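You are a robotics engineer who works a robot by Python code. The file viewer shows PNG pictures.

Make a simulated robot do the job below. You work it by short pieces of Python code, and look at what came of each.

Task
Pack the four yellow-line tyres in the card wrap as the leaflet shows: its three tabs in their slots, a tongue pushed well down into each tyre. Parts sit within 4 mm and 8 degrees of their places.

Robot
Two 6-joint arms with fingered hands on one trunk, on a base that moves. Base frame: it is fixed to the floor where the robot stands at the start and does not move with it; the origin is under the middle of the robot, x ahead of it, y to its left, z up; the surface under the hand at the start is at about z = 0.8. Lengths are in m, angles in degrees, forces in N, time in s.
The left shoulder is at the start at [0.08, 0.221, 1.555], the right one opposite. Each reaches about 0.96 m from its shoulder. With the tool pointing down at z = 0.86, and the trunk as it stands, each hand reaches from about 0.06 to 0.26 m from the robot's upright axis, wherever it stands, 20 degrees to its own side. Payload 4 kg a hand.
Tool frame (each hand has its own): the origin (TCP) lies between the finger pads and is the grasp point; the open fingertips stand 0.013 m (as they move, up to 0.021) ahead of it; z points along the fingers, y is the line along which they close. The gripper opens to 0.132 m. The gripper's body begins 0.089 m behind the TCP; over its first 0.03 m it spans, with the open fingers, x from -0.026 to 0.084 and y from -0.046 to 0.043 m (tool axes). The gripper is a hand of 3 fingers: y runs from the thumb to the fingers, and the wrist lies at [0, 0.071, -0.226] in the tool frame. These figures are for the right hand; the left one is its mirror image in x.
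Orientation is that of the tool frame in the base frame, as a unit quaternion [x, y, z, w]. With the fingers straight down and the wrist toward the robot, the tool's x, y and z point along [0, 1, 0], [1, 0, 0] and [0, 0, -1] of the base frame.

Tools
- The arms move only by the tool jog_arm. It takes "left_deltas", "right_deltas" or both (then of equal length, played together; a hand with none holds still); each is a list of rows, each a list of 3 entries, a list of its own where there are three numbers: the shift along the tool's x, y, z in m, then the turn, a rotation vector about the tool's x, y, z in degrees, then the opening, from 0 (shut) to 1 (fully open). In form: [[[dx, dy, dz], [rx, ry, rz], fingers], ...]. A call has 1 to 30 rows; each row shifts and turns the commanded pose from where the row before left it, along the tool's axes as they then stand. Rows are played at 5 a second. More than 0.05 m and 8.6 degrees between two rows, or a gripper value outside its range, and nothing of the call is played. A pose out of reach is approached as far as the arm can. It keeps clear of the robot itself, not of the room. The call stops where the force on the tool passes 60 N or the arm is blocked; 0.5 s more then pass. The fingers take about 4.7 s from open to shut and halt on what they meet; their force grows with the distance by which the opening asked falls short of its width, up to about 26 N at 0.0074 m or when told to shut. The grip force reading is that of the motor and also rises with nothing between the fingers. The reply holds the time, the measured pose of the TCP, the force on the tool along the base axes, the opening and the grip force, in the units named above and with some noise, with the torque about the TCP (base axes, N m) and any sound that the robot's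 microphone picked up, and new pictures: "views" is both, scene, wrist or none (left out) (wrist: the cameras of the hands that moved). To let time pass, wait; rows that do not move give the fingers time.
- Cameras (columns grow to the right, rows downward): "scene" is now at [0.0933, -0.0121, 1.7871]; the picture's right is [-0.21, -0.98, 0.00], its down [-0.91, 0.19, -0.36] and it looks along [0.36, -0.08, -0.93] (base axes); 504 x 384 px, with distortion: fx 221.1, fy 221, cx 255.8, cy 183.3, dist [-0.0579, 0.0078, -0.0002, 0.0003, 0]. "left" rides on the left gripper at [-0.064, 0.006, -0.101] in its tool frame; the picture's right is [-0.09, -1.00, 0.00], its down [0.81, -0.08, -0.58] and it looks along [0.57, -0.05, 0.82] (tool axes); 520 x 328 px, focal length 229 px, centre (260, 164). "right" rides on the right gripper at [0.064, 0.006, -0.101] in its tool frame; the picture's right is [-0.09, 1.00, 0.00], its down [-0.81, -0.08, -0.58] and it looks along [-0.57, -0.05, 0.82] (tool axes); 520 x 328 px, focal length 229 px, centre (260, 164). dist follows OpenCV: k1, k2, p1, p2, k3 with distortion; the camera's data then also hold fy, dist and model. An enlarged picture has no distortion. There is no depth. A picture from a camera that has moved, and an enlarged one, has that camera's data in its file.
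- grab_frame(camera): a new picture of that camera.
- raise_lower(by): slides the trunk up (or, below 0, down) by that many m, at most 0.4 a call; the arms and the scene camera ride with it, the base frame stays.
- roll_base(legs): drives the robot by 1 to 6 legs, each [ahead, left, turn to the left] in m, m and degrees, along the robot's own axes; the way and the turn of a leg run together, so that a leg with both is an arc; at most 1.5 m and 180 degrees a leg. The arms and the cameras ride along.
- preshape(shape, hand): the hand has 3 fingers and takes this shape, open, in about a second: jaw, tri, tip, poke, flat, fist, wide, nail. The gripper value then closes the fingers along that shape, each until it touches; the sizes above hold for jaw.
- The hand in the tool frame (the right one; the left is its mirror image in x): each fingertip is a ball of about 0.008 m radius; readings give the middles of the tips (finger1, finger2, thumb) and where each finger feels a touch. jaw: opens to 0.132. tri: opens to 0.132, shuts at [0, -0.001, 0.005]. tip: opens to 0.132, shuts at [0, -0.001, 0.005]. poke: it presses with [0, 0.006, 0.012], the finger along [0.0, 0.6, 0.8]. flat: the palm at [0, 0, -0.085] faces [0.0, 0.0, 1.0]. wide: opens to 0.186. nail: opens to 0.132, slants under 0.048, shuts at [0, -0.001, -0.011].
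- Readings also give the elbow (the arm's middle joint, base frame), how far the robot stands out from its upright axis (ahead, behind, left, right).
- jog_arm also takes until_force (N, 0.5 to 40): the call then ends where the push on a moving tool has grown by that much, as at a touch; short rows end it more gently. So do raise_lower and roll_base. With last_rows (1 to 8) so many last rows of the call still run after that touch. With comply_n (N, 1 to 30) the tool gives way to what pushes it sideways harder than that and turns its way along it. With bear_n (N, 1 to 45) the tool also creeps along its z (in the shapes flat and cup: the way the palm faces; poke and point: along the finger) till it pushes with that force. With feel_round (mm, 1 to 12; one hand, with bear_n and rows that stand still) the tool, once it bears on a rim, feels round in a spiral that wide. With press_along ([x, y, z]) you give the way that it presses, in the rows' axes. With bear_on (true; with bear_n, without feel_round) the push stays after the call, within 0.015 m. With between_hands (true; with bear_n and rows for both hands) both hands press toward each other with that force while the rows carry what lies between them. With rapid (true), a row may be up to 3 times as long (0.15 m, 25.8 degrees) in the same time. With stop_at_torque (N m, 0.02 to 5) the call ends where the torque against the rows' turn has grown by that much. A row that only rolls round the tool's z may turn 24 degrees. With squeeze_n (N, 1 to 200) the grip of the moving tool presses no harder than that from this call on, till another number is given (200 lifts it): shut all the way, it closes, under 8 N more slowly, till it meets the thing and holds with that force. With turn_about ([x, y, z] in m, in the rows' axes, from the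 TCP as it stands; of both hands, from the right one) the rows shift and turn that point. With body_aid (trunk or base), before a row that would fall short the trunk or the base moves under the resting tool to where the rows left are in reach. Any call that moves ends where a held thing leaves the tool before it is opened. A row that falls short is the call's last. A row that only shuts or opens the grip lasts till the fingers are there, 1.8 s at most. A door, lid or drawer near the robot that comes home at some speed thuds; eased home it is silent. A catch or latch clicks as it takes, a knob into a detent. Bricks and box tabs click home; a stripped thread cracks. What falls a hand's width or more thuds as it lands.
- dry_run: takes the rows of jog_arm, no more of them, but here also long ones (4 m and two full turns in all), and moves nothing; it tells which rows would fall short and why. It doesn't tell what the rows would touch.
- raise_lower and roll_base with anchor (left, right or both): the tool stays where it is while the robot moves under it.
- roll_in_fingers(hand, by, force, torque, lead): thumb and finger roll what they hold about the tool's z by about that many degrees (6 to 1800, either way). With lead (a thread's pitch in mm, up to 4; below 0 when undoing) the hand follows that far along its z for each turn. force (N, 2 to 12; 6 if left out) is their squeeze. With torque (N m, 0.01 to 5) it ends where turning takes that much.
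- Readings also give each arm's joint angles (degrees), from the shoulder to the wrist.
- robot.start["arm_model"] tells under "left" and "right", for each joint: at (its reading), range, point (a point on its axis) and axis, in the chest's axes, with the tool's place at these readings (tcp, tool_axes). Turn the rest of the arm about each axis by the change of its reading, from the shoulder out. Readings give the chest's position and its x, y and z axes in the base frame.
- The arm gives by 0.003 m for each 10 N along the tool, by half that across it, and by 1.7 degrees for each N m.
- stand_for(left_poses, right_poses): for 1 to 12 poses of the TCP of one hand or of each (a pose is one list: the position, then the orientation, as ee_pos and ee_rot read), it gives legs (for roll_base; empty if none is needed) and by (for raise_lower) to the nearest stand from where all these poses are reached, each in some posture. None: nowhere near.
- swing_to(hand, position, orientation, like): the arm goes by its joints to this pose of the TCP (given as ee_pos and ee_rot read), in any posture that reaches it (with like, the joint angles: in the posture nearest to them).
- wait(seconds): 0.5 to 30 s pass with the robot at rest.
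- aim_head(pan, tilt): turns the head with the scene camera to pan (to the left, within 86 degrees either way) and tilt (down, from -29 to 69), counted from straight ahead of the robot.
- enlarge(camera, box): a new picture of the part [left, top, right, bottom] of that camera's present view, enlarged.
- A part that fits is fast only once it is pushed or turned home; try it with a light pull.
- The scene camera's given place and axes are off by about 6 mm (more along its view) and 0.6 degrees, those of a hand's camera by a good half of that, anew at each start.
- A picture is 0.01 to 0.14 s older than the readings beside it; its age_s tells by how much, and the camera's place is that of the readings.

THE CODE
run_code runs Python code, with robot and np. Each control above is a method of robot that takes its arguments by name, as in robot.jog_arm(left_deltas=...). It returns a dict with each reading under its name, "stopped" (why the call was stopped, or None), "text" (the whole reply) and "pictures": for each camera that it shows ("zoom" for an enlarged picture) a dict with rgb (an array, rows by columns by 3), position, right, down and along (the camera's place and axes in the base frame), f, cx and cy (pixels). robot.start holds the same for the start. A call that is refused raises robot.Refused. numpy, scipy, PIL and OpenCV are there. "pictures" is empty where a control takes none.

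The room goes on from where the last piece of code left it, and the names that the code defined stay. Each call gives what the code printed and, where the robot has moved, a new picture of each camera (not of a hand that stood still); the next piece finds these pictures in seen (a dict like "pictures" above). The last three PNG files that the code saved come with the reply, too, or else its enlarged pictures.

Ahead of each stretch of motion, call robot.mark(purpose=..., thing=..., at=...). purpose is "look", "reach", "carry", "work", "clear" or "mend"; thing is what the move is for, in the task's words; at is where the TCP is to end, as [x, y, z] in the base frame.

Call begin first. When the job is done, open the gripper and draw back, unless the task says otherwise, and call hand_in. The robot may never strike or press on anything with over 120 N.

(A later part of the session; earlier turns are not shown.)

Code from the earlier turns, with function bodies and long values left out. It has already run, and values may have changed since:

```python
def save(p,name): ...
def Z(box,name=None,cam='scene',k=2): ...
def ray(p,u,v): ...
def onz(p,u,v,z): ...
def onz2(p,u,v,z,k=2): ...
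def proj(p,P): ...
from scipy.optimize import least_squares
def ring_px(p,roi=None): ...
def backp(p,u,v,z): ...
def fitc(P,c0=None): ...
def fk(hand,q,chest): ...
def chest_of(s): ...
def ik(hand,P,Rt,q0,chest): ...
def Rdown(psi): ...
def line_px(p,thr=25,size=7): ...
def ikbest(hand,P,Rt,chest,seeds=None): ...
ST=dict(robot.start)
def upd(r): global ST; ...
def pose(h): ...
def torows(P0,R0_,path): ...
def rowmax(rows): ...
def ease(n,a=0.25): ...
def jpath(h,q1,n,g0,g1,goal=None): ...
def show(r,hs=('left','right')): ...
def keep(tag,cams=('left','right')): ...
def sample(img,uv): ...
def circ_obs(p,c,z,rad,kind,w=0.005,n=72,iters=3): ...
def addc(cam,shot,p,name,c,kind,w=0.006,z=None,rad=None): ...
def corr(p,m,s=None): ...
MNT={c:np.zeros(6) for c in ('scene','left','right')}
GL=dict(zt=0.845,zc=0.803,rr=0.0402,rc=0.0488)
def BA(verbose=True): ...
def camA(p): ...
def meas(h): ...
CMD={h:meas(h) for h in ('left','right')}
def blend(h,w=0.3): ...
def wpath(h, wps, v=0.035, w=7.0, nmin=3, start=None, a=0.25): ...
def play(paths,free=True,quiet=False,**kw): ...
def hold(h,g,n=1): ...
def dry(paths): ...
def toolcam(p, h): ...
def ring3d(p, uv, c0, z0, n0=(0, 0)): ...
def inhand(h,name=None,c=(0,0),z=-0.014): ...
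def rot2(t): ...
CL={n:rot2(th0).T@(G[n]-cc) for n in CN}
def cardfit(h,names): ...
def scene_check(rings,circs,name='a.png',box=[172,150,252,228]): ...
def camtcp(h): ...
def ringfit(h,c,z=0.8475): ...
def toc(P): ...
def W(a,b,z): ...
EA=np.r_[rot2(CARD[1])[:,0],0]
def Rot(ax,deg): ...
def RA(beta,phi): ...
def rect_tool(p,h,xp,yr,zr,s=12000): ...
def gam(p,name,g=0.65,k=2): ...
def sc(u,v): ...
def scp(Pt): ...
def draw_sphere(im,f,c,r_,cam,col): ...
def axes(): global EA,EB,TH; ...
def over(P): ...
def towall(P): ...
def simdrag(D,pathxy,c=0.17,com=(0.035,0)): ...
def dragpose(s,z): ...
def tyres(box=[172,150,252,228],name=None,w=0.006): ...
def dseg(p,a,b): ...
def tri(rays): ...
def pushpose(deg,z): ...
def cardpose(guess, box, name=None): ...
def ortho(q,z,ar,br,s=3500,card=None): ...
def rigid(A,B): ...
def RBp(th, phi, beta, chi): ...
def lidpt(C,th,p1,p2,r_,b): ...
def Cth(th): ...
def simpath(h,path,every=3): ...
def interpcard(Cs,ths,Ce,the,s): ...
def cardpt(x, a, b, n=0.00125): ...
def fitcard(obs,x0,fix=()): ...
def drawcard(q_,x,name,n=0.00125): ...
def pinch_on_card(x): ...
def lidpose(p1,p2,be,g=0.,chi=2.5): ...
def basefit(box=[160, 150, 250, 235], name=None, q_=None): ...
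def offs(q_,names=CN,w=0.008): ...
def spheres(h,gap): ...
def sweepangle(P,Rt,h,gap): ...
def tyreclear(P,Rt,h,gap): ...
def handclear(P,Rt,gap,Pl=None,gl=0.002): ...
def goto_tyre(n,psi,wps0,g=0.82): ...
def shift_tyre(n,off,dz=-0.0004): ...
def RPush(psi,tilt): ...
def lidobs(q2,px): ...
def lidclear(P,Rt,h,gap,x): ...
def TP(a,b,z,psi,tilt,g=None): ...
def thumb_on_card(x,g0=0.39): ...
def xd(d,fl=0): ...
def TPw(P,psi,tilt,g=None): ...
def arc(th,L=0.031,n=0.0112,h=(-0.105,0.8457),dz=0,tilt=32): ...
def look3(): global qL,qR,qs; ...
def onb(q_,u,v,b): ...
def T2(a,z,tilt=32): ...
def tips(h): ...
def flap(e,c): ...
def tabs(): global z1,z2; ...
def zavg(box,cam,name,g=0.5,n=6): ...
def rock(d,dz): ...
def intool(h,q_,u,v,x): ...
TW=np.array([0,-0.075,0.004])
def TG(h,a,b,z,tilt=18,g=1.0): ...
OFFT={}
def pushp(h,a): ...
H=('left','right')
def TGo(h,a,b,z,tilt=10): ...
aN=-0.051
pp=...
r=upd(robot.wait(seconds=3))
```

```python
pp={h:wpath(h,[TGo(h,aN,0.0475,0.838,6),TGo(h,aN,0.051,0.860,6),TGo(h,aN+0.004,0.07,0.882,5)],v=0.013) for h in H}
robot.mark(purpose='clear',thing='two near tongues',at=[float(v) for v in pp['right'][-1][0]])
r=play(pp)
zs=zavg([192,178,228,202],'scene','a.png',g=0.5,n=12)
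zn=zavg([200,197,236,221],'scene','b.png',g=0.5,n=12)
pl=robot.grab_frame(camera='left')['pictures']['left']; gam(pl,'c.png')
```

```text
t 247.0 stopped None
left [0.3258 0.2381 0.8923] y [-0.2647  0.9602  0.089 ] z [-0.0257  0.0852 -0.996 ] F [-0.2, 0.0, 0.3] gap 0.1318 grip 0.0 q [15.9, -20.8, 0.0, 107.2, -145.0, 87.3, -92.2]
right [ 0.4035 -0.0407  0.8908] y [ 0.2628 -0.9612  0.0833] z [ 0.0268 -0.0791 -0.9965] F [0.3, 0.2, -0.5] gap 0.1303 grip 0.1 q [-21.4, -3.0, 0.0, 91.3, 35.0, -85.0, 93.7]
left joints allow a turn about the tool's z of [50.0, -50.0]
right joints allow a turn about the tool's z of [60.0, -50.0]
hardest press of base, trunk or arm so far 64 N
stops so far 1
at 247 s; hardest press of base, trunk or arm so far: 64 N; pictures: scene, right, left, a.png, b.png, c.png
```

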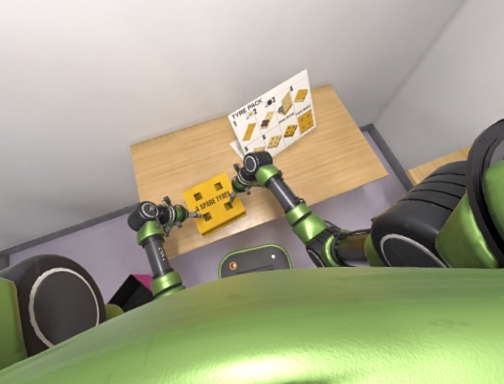

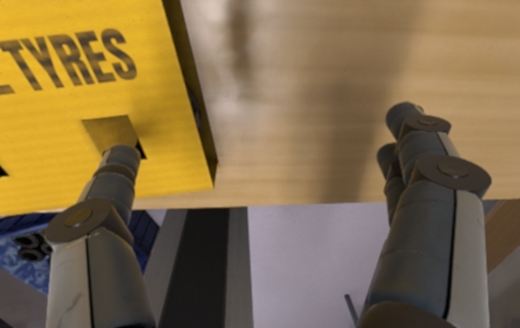

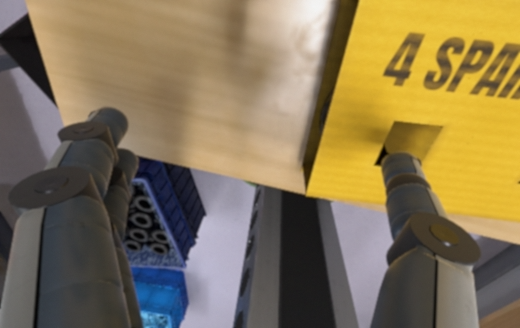

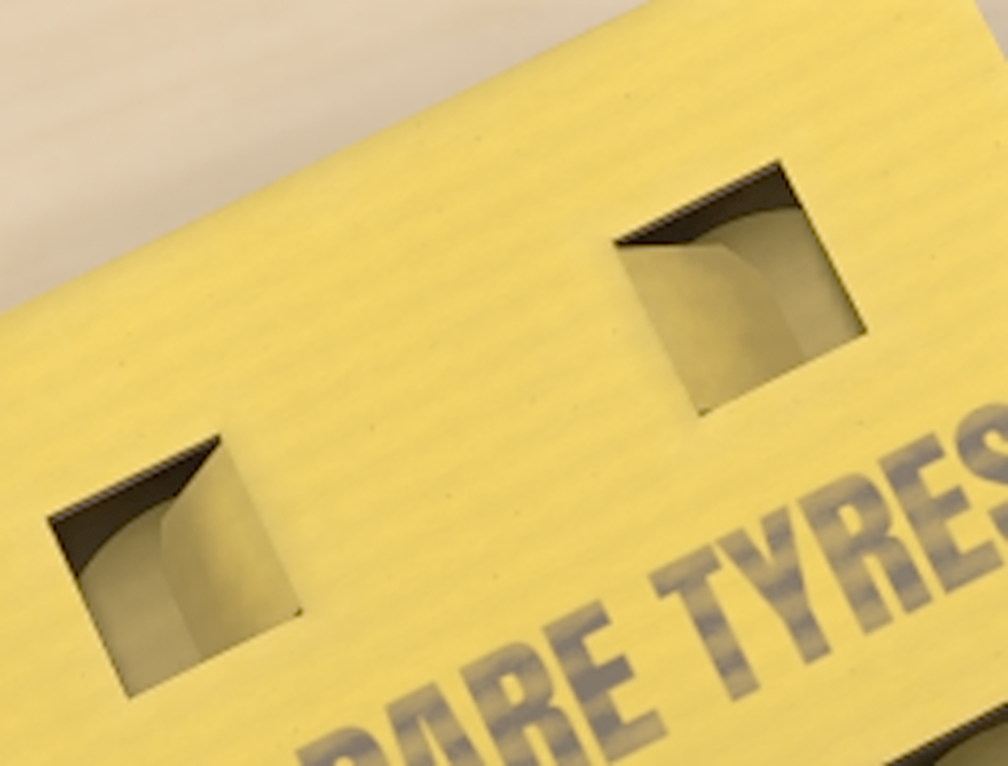

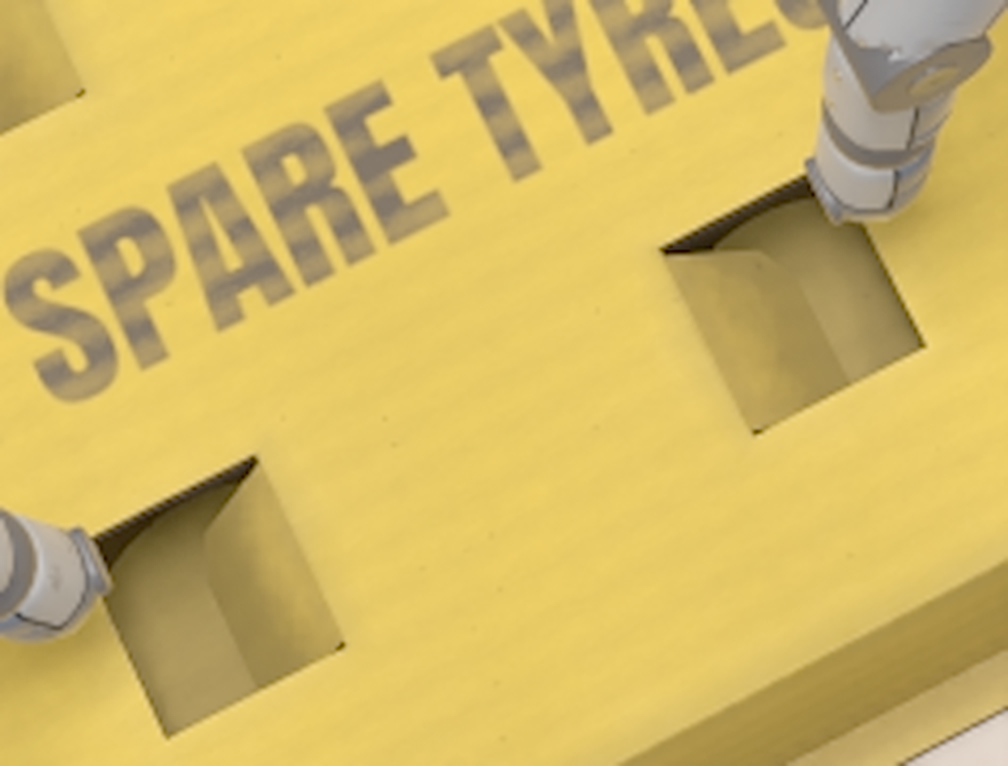

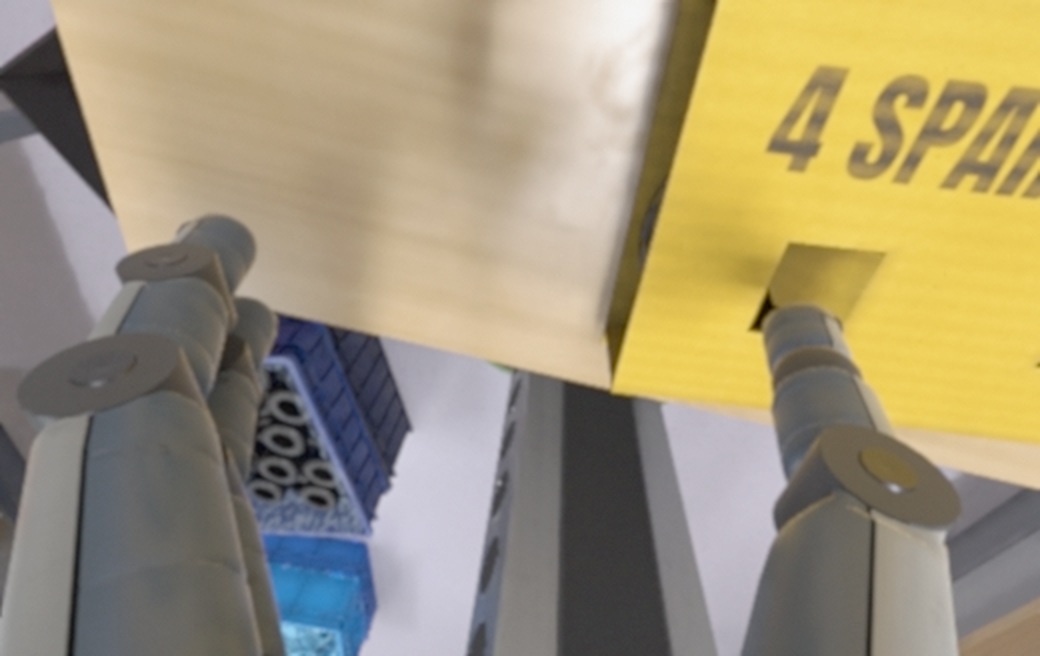

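```python
from scipy.ndimage import gaussian_filter, map_coordinates
WIN={'FL':(zs,[(220,434),(303,612),(130,698),(46,519)],[(80,582),(120,533),(168,504)],(198,661)),
     'FR':(zs,[(613,241),(701,416),(868,331),(780,159)],[(700,238),(745,216),(798,210)],(805,360)),
     'NL':(zn,[(258,455),(346,647),(168,738),None],[(113,570),(160,515),(228,487)],(256,689)),
     'NR':(zn,[(659,250),(755,436),(926,346),None],[(720,243),(760,212),(806,198)],(849,384))}
def arcpts(q_,g3):
    im=gaussian_filter(q_['rgb'][...,0].astype(float),0.8); g3=np.array(g3,float)/2-.25
    fx=np.polyfit([0,.5,1],g3[:,0],2); fy=np.polyfit([0,.5,1],g3[:,1],2); out=[]
    for s in np.linspace(0.02,0.98,25):
        p=np.array([np.polyval(fx,s),np.polyval(fy,s)]); t=np.array([np.polyval(np.polyder(fx),s),np.polyval(np.polyder(fy),s)]); n=np.array([-t[1],t[0]])/np.linalg.norm(t)
        d=np.linspace(-3.5,3.5,57); v=map_coordinates(im,[(p[1]+d*n[1]),(p[0]+d*n[0])],order=3); g=np.gradient(v); out.append(p+d[np.argmax(g)]*n)
    return np.array(out)
def measwin(WIN):
  for n,(q_,cs,g3,tp) in WIN.items():
    s=1 if n[1]=='L' else -1
    c=np.array([toc(onz2(q_,*uv,0.8485)) for uv in cs if uv]); 
    uv=arcpts(q_,g3); ab=np.array([toc(onz(q_,*p,0.805)) for p in uv])
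    f=least_squares(lambda x:np.linalg.norm(ab-x[:2],axis=1)-x[2],[*CL[n],0.027],loss='soft_l1',f_scale=0.0002).x
    g=least_squares(lambda x:np.linalg.norm(ab-x,axis=1)-0.027,CL[n],loss='soft_l1',f_scale=0.0002).x
    bh=c[2,1]-s*0.0304
    th=least_squares(lambda t:toc(onz2(q_,*tp,0.8472-0.0295*np.sin(t[0])+0.0013*np.cos(t[0])))[1]-(bh+s*(0.0295*np.cos(t[0])+0.0013*np.sin(t[0]))),[1.0],gtol=1e-14).x[0]
    print(n,'win',(c*1000).round(1).tolist(),'free',((f-np.r_[CL[n],0])*1000).round(1),'r27',((g-CL[n])*1000).round(1),'tongue',np.degrees(th).round(1))
measwin(WIN)
```

```text
FL win [[67.4, 35.9], [33.0, 35.9], [32.8, 65.9], [67.2, 66.4]] free [ 1.4  1.7 27. ] r27 [1.5 1.8] tongue 48.1
FR win [[68.0, -34.1], [33.3, -34.4], [33.9, -64.5], [68.2, -64.4]] free [ 0.2  1.5 29.7] r27 [2.9 1. ] tongue 51.0
NL win [[-34.9, 35.1], [-69.3, 35.2], [-69.4, 65.2]] free [-0.7 -0.2 29.6] r27 [1.8 0.3] tongue 55.5
NR win [[-34.3, -34.5], [-68.9, -35.1], [-68.4, -65.2]] free [ 0.1  0.4 28.7] r27 [1.7 0.4] tongue 56.6
at 247 s; hardest press of base, trunk or arm so far: 64 N; pictures: none, as the robot has not moved
```

```python
REF={}
for n,(q_,cs,g3,tp) in WIN.items():
    uv=arcpts(q_,g3); c=np.array([toc(onz2(q_,*u_,0.8485)) for u_ in cs[:3]]); REF[n]=(np.array([toc(onz(q_,*p,0.805)) for p in uv]),c)
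def bt(t): return 0.0392-0.0217*(np.sin(np.radians(6))-np.sin(np.radians(t)))
pp={h:wpath(h,[TGo(h,aN,0.052,0.862,4),TGo(h,aN,0.0495,0.838,3),TGo(h,aN,0.044,0.828,2),TGo(h,aN,bt(1),0.8258,1)],v=0.009,w=3) for h in H}
robot.mark(purpose='work',thing='two near tongues',at=[float(v) for v in pp['right'][-1][0]])
r=play({h:p+[p[-1]]*2 for h,p in pp.items()},free=False); tips('left'); tips('right')
zn2=zavg([200,197,236,221],'scene','a.png',g=0.5,n=12)
zL=zavg([250,100,465,240],'left','b.png',g=0.4,n=8)
zR=zavg([55,100,270,240],'right','c.png',g=0.4,n=8)
```

```text
t 250.2 stopped None
left [0.3298 0.2051 0.8299] y [-0.2655  0.964   0.0167] z [-0.0081  0.0151 -0.9999] F [-0.5, 3.8, 0.8] gap 0.1319 grip 0.1 q [12.2, -18.8, 0.0, 94.2, -139.6, 76.6, -96.7]
right [ 0.3912 -0.0122  0.8313] y [ 0.2636 -0.9645  0.0181] z [ 0.0044 -0.0176 -0.9998] F [1.7, -2.7, -0.3] gap 0.1313 grip 0.1 q [-24.0, -0.8, 0.0, 78.0, 40.0, -74.5, 88.3]
left_mean force [-0.64, 3.13, 0.1]
left_touch [None, None, [-0.0007, -0.0774, -0.0172]]
right_mean force [0.53, -2.13, 0.06]
right_touch [None, None, [-0.0002, -0.0782, -0.0155]]
left joints allow a turn about the tool's z of [70.0, -60.0]
right joints allow a turn about the tool's z of [60.0, -280.0]
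hardest press of base, trunk or arm so far 64 N
stops so far 1
left [-0.0419  0.1865] 0.8261
left [-0.065   0.1868] 0.8244
left [-0.0529  0.0369] 0.8237
right [-0.04   -0.1872] 0.828
right [-0.0637 -0.1874] 0.8286
right [-0.0509 -0.0387] 0.8252
at 251 s; hardest press of base, trunk or arm so far: 64 N; pictures: scene, right, left, a.png, b.png, c.png
```

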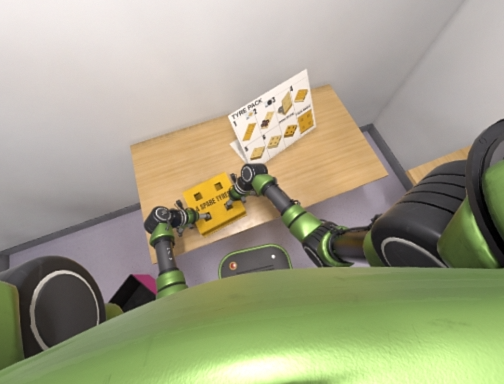

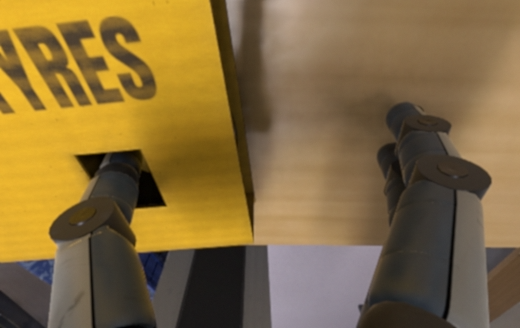

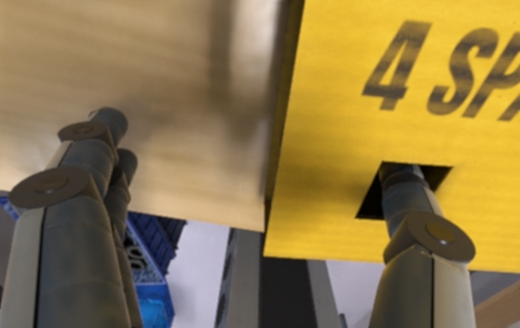

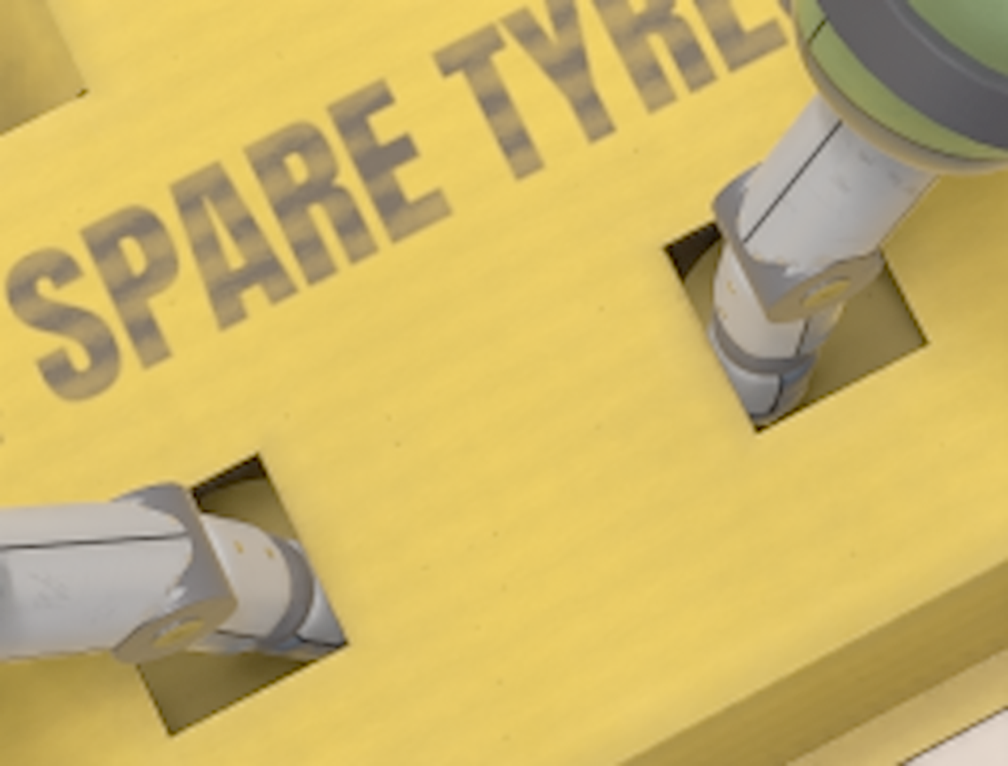

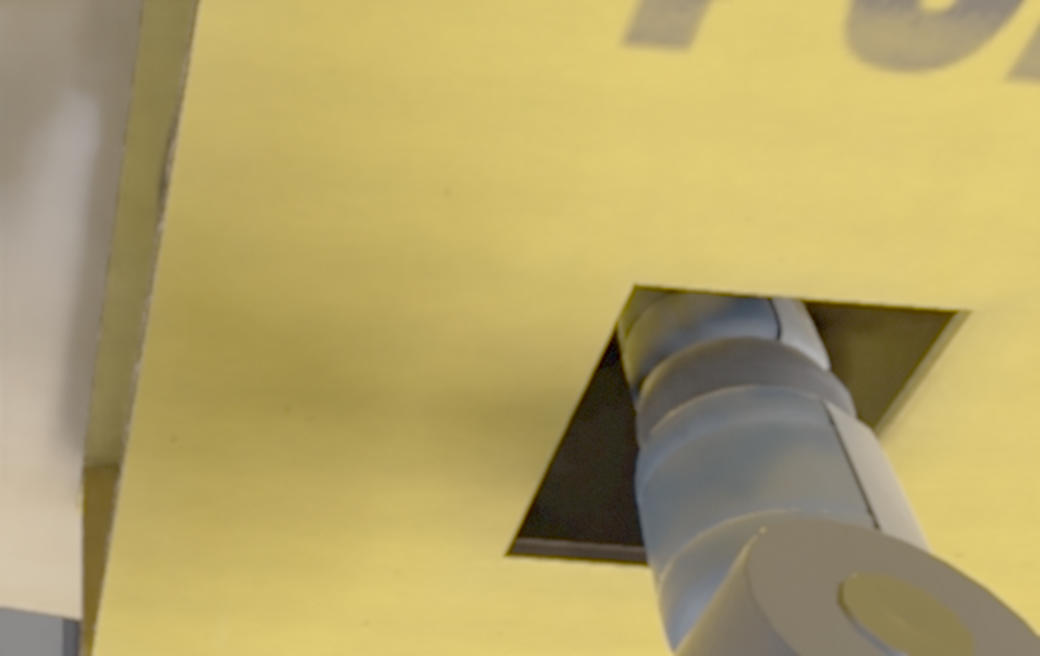

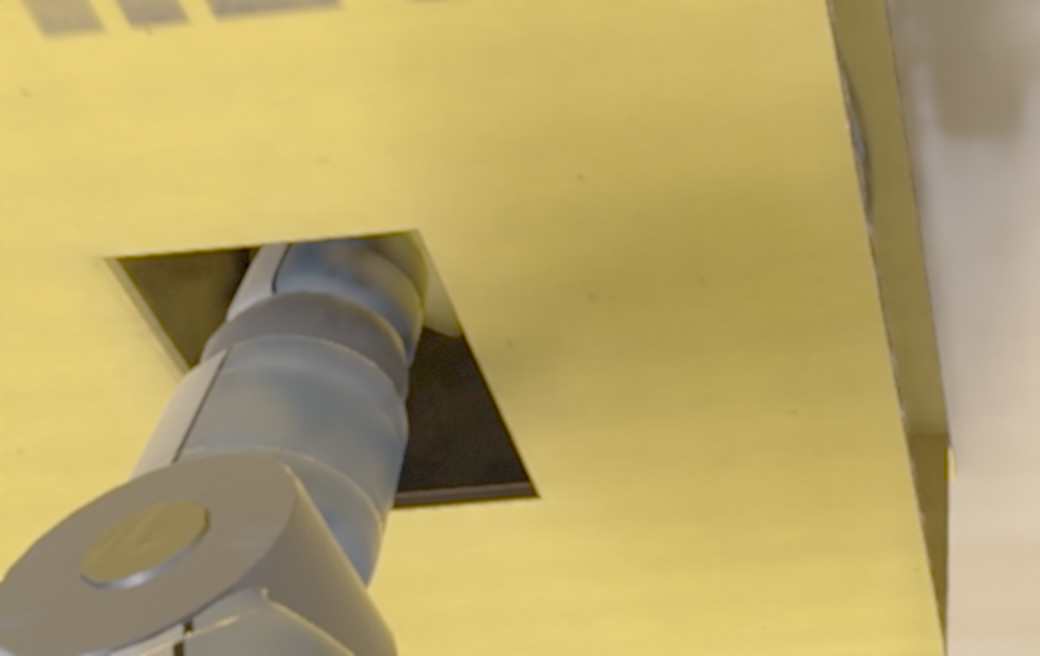

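```python
zL=zavg([262,105,312,175],'left','b.png',g=0.5,n=8)
zR=zavg([210,100,260,170],'right','c.png',g=0.5,n=8)
print(GL)
for n,g3,cs in (('NR',[(688,276),(702,259),(717,245)],[(663,247),(758,434),(929,343)]),('NL',[(203,497),(232,486),(264,479)],[(259,454),(348,645),(171,736)])):
    uv=arcpts(zn2,g3); ab=np.array([toc(onz(zn2,*p,0.805)) for p in uv]); c=np.array([toc(onz2(zn2,*u_,0.8485)) for u_ in cs]); ab=ab-(c-REF[n][1]).mean(0)
    for rr in (0.027,0.029):
        g=least_squares(lambda x:np.linalg.norm(REF[n][0]-x,axis=1)-rr,CL[n],loss='soft_l1',f_scale=0.0002).x
        print(n,rr,((np.linalg.norm(ab-g,axis=1)-rr)*1000).round(1)[::4],np.degrees(np.arctan2(*(ab-g).T[::-1])).round()[::4])
```

```text
{'zt': 0.8444, 'zc': np.float64(0.8027257484612009), 'rr': np.float64(0.04025457047962256), 'rc': np.float64(0.04843633371215231)}
NR 0.027 [ 0.9  0.8  0.7  0.7  0.6  0.6 -1.2] [34. 31. 29. 27. 24. 22. 20.]
NR 0.029 [ 0.6  0.5  0.5  0.5  0.5  0.4 -1.3] [32. 29. 27. 25. 23. 21. 19.]
NL 0.027 [-0.5 -0.4 -0.3 -0.   0.1  0.3  0.4] [ -6.  -9. -13. -16. -20. -23. -27.]
NL 0.029 [-0.6 -0.4 -0.4 -0.2 -0.1  0.1  0. ] [ -5.  -8. -11. -14. -18. -21. -25.]
at 251 s; hardest press of base, trunk or arm so far: 64 N; pictures: b.png, c.png
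```

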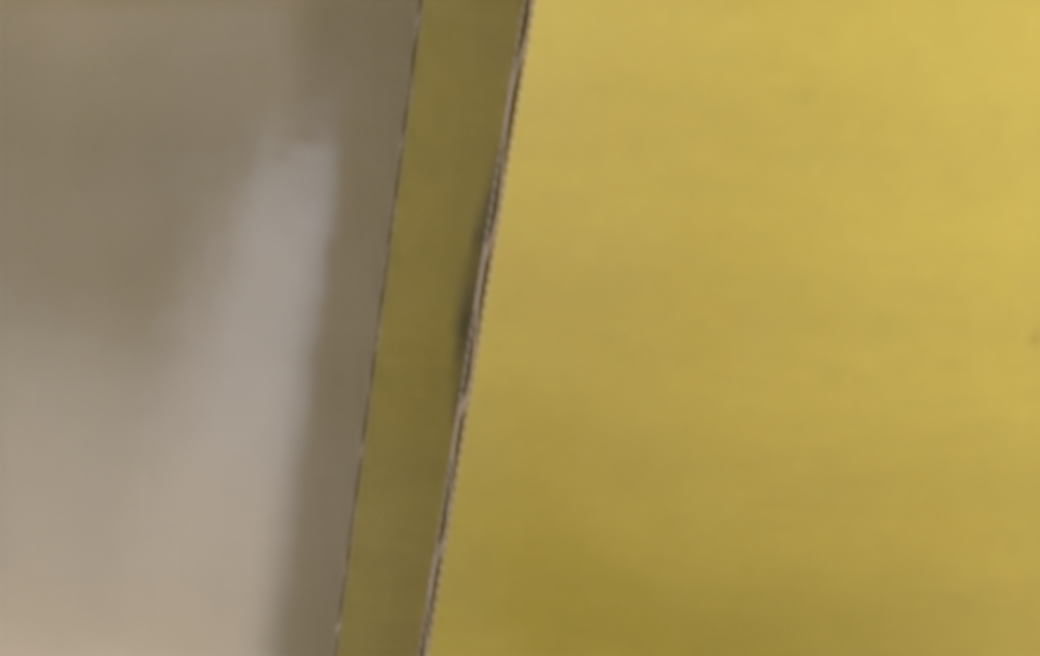

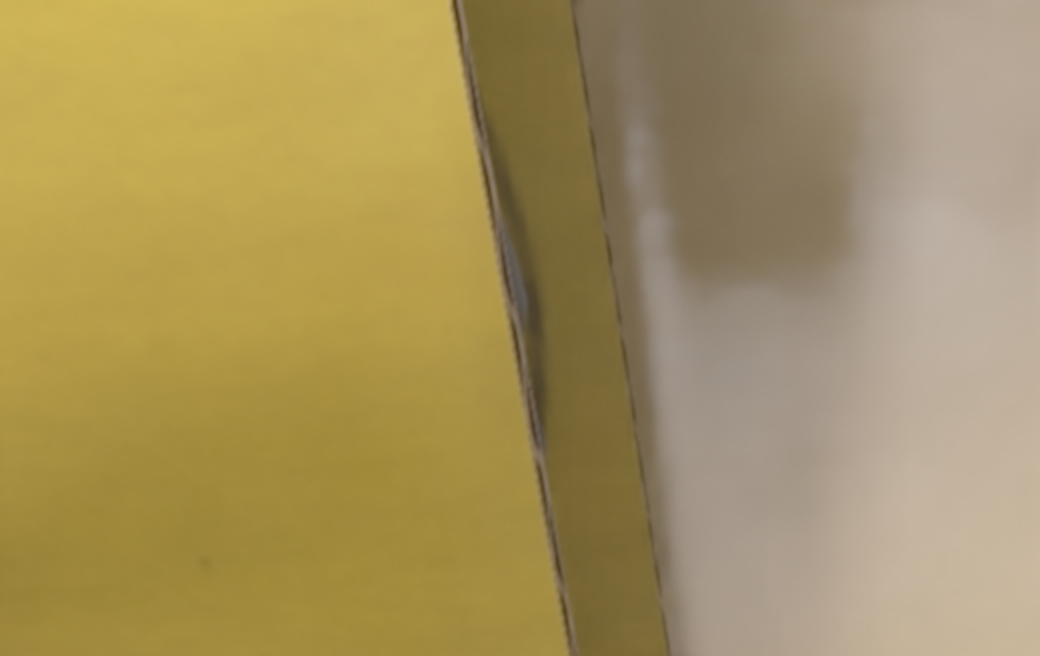

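```python
aF=0.0505
pp={h:wpath(h,[TGo(h,aN,0.045,0.834,1),TGo(h,aN,0.050,0.848,1.5),TGo(h,aN+0.001,0.052,0.862,2),TGo(h,-0.03,0.054,0.873,2.5),TGo(h,0.03,0.054,0.874,4),TGo(h,aF,0.053,0.866,4.5)],v=0.013) for h in H}
robot.mark(purpose='reach',thing='two far tongues',at=[float(v) for v in pp['right'][-1][0]])
r=play(pp)
for h in H:
    ms=[meas(h) for _ in range(4)]; t_=np.mean([P+Rt@np.array(ST[h+'_fingertips'][2]) for P,Rt in ms],0); tc_=CMD[h][0]+CMD[h][1]@TW
    OFFT[h]=t_-tc_; print(h,'thumb',toc(t_),t_[2],'cmd',toc(tc_),tc_[2])
zn=zavg([200,197,236,221],'scene','a.png',g=0.5,n=12)
pl=robot.grab_frame(camera='left')['pictures']['left']; gam(pl,'c.png',0.5); qL=corr(pl,MNT['left'])
pr=robot.grab_frame(camera='right')['pictures']['right']; gam(pr,'b.png',0.5); qR=corr(pr,MNT['right'])
```

```text
t 254.4 stopped None
left [0.4247 0.2467 0.8741] y [-0.2651  0.961   0.0783] z [-0.0184  0.0762 -0.9969] F [0.2, 0.3, -0.8] gap 0.1318 grip 0.2 q [13.3, -6.1, 0.0, 91.6, -144.4, 84.8, -90.9]
right [0.4932 0.0031 0.8752] y [ 0.2629 -0.9614  0.0811] z [ 0.0245 -0.0774 -0.9967] F [0.1, -1.1, 0.1] gap 0.131 grip 0.0 q [-22.2, 13.4, 0.0, 68.8, 35.7, -79.4, 90.8]
left joints allow a turn about the tool's z of [50.0, -50.0]
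right joints allow a turn about the tool's z of [70.0, -280.0]
hardest press of base, trunk or arm so far 64 N
stops so far 1
left thumb [0.0499 0.0524] 0.8646238359296105 cmd [0.05  0.053] 0.8657423191292244
right thumb [ 0.0504 -0.0517] 0.8659356174774784 cmd [ 0.0499 -0.0521] 0.8657075897605238
at 254 s; hardest press of base, trunk or arm so far: 64 N; pictures: scene, right, left, a.png, c.png, b.png
```

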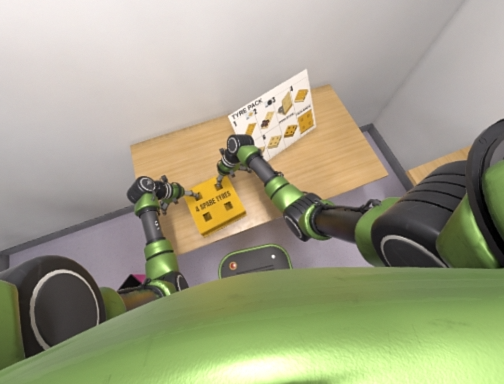

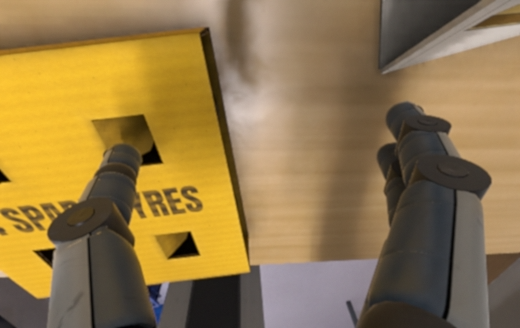

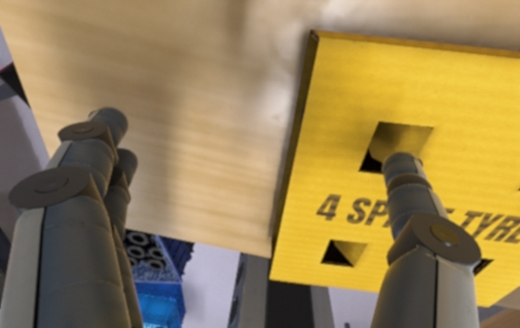

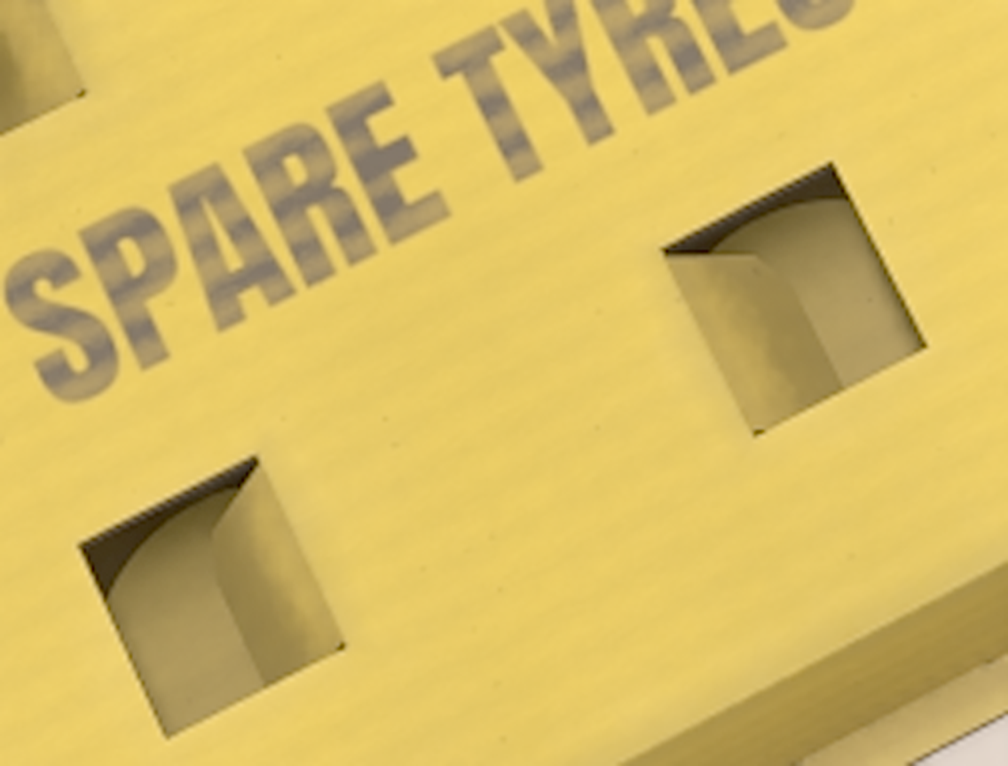

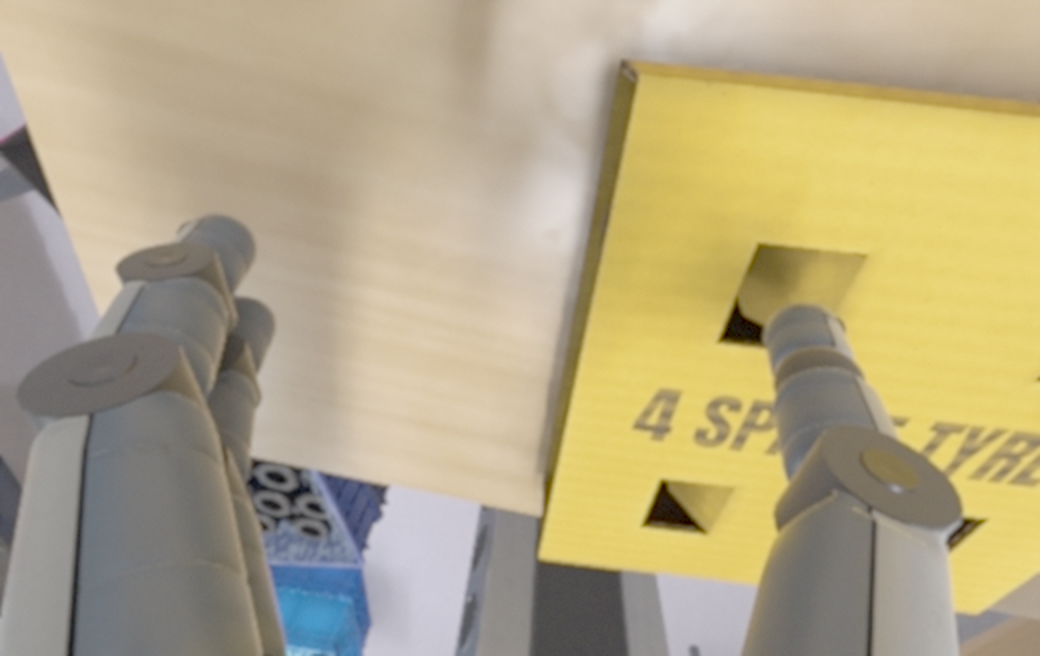

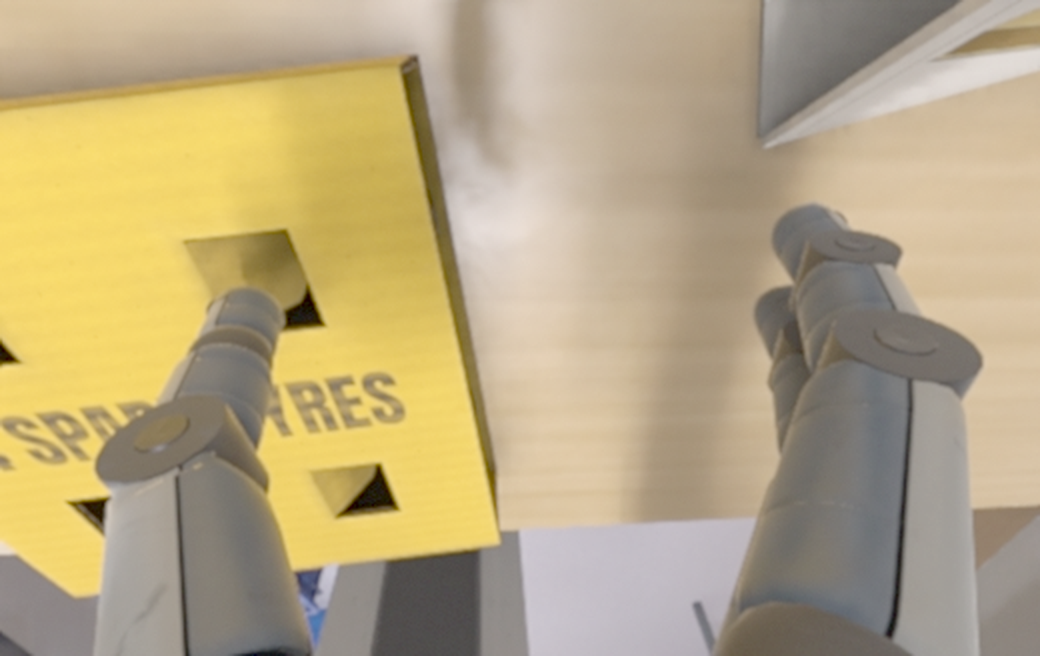

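```python
WN={'NL':(zn,[(258,455),(346,647),(168,738),(78,544)],[(110,591),(160,523),(230,486)],(263,686)),
     'NR':(zn,[(661,250),(756,436),(928,346),(833,161)],[(715,245),(770,208),(840,198)],(842,388))}
measwin(WN)
zL=zavg([305,228,385,278],'left','b.png',g=0.5,n=8)
zR=zavg([138,220,218,270],'right','c.png',g=0.5,n=8)
```

```text
NL win [[-34.1, 35.2], [-68.6, 35.3], [-68.6, 65.3], [-34.0, 65.7]] free [-0.4 -1.7 28.9] r27 [ 1.5 -1.2] tongue 58.2
NR win [[-33.7, -34.8], [-68.2, -35.2], [-67.8, -65.3], [-33.3, -65.2]] free [-1.3  1.4 30.2] r27 [2. 1.] tongue 60.2
at 254 s; hardest press of base, trunk or arm so far: 64 N; pictures: b.png, c.png
```

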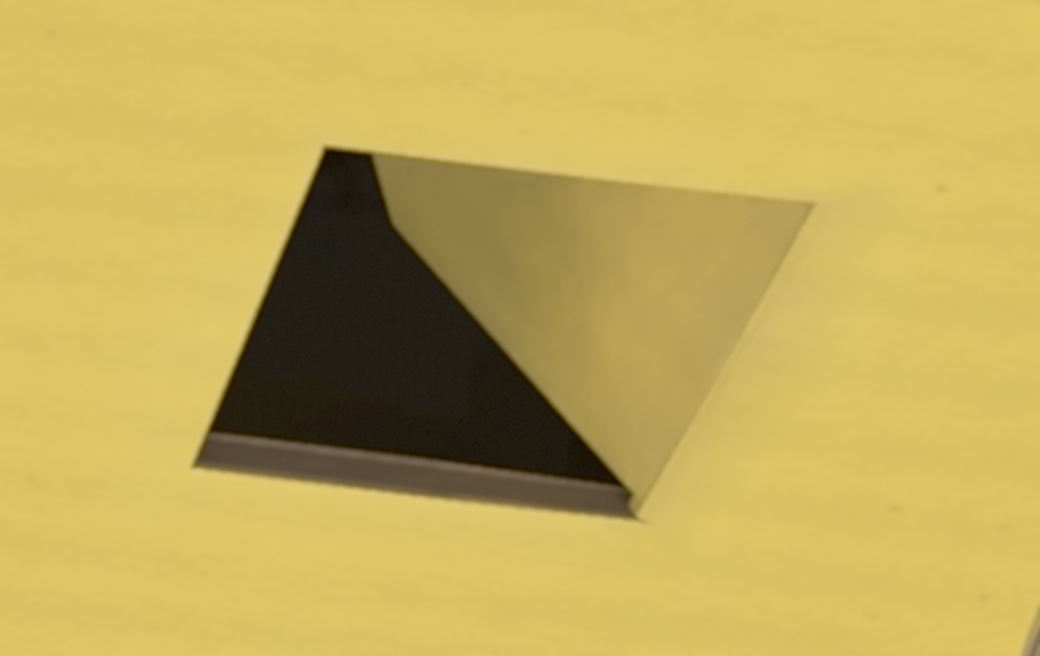

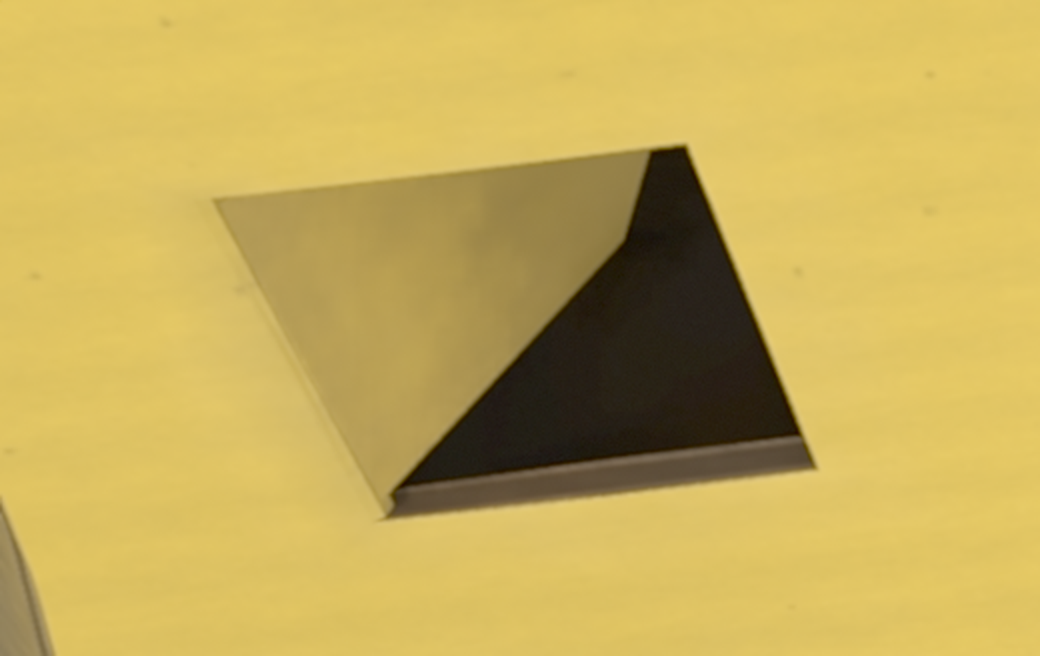

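```python
def ona(q_,u,v,a):
    d=q_['along']+q_['right']*((u/2-.25)-q_['cx'])/q_['f']+q_['down']*((v/2-.25)-q_['cy'])/q_['f']
    t=(a-toc(q_['position'])[0])/(d@EA); P=q_['position']+t*d; return np.r_[toc(P)[1],P[2]]
for q_,c,p1,p2 in ((zL,(192,467),(628,491),(392,226)),(zR,(818,469),(396,488),(625,242))):
    a_=toc(onz2(q_,*c,0.8485))[0]+0.0008; e1=ona(q_,*p1,a_); e2=ona(q_,*p2,a_); d=np.abs(e2-e1); print(a_,e1,e2,np.linalg.norm(d),np.degrees(np.arctan2(d[1],d[0])))
for h,q_,uvs in (('left',qL,((757,243),(718,343),(867,255))),('right',qR,((287,229),(326,325),(182,240)))):
    print(h,np.array([toc(onz2(q_,*uv,0.8485)) for uv in uvs]))
```

```text
-0.07010529952647304 [0.034  0.8466] [0.0467 0.8271] 0.023270865972406077 57.002153486186714
-0.0697126634995392 [-0.0354  0.8464] [-0.048   0.8273] 0.022956240236508305 56.51822103325196
left [[0.0674 0.0655]
 [0.033  0.0646]
 [0.0677 0.0355]]
right [[ 0.0677 -0.0648]
 [ 0.0341 -0.0649]
 [ 0.0679 -0.0349]]
at 254 s; hardest press of base, trunk or arm so far: 64 N; pictures: none, as the robot has not moved
```

```python
aF=0.0505
pp={h:wpath(h,[TGo(h,aF,0.052,0.852,3.5),TGo(h,aF,0.0505,0.838,3),TGo(h,aF,0.0445,0.828,2),TGo(h,aF,bt(1.3),0.8258,1.3)],v=0.009,w=3) for h in H}
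robot.mark(purpose='work',thing='two far tongues',at=[float(v) for v in pp['right'][-1][0]])
r=play({h:p+[p[-1]]*2 for h,p in pp.items()},free=False); tips('left'); tips('right')
zs2=zavg([192,178,228,202],'scene','a.png',g=0.5,n=8)
ppo={h:wpath(h,[TGo(h,aF,0.045,0.834,1.3),TGo(h,aF,0.050,0.848,1.3),TGo(h,aF-0.001,0.052,0.864,1),TGo(h,0.03,0.085,0.895,-1),TGo(h,-0.025,0.175,0.945,-5)],v=0.014) for h in H}
for h in H: simpath(h,ppo[h],6)
L0,L1=np.array([0.537,-0.095,0.80]),np.array([0.668,-0.027,1.066]); ed=np.array([np.cos(np.radians(-62.6)),np.sin(np.radians(-62.6)),0])
LP=np.array([L0+(L1-L0)*s+ed*t for s in np.linspace(0,1,30) for t in np.linspace(0,0.42,40)])
print([min((round(np.linalg.norm(LP-(P+Rt@c),axis=1).min()-rad,3),n) for n,c,rad in spheres('right',0.132)) for P,Rt,g in ppo['right'][::3]])
```

```text
t 257.0 stopped None
left [0.4291 0.2335 0.8319] y [-0.2655  0.9639  0.0226] z [-0.0089  0.021  -0.9997] F [-1.0, 2.9, 0.4] gap 0.1319 grip 0.1 q [13.1, -3.9, 0.0, 81.3, -140.4, 78.7, -96.1]
right [0.4892 0.0147 0.8328] y [ 0.2636 -0.9644  0.0221] z [ 0.0049 -0.0215 -0.9998] F [0.0, -2.8, -1.7] gap 0.1316 grip 0.1 q [-22.2, 16.6, 0.0, 55.9, 40.7, -72.1, 83.9]
left_mean force [-0.51, 2.24, 0.42]
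left_touch [None, None, [-0.0011, -0.0832, 0.0027]]
right_mean force [0.19, -1.85, -0.29]
right_touch [None, None, [-0.0001, -0.0825, 0.0025]]
left joints allow a turn about the tool's z of [70.0, -60.0]
right joints allow a turn about the tool's z of [70.0, -60.0]
hardest press of base, trunk or arm so far 64 N
stops so far 1
left [0.0616 0.1872] 0.8286
left [0.0385 0.1876] 0.8269
left [0.0505 0.0402] 0.8252
right [ 0.0614 -0.1872] 0.8289
right [ 0.0377 -0.1874] 0.8295
right [ 0.05   -0.0395] 0.8261
0 [0.429 0.233 0.833] [  13.   -4.   81. -141.   79.  -96.] 0.0 dq 0 wrist [0.409 0.298 1.061] elbow [0.091 0.224 1.172]
6 [0.417 0.254 0.883] [  18.   -7.   93. -140.   89.  -94.] 0.0 dq 2 wrist [0.395 0.323 1.11 ] elbow [0.073 0.219 1.171]
12 [0.363 0.305 0.923] [  33.  -11.  103. -138.  103. -102.] 0.0 dq 3 wrist [0.338 0.386 1.145] elbow [0.049 0.202 1.173]
18 [0.322 0.344 0.943] [  45.  -12.  107. -138.  113. -108.] 0.0 dq 1 wrist [0.294 0.432 1.162] elbow [0.049 0.192 1.174]
19 [0.321 0.345 0.943] [  45.  -12.  107. -138.  114. -109.] 0.0 dq 0 wrist [0.293 0.434 1.163] elbow [0.049 0.191 1.174]
0 [0.489 0.014 0.832] [-22.  17.  56.  41. -73.  84.] 0.0 dq 0 wrist [ 0.504 -0.049  1.062] elbow [ 0.212 -0.167  1.2  ]
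6 [ 0.489 -0.011  0.882] [-19.  12.  71.  40. -83.  88.] 0.0 dq 3 wrist [ 0.505 -0.078  1.111] elbow [ 0.188 -0.184  1.19 ]
12 [ 0.469 -0.082  0.922] [ -8.   5.  86.  43. -95.  86.] 0.0 dq 2 wrist [ 0.489 -0.161  1.146] elbow [ 0.15  -0.21   1.179]
18 [ 0.453 -0.137  0.942] [   0.    2.   92.   45. -104.   82.] 0.0 dq 1 wrist [ 0.475 -0.223  1.164] elbow [ 0.131 -0.221  1.175]
19 [ 0.452 -0.138  0.942] [   0.    2.   92.   45. -104.   82.] 0.0 dq 0 wrist [ 0.474 -0.225  1.164] elbow [ 0.13  -0.221  1.175]
[(np.float64(0.031), 'fd'), (np.float64(0.031), 'f'), (np.float64(0.041), 'f'), (np.float64(0.067), 'cam'), (np.float64(0.086), 'cam'), (np.float64(0.114), 'cam'), (np.float64(0.129), 'cam')]
at 257 s; hardest press of base, trunk or arm so far: 64 N; pictures: scene, right, left, a.png
```

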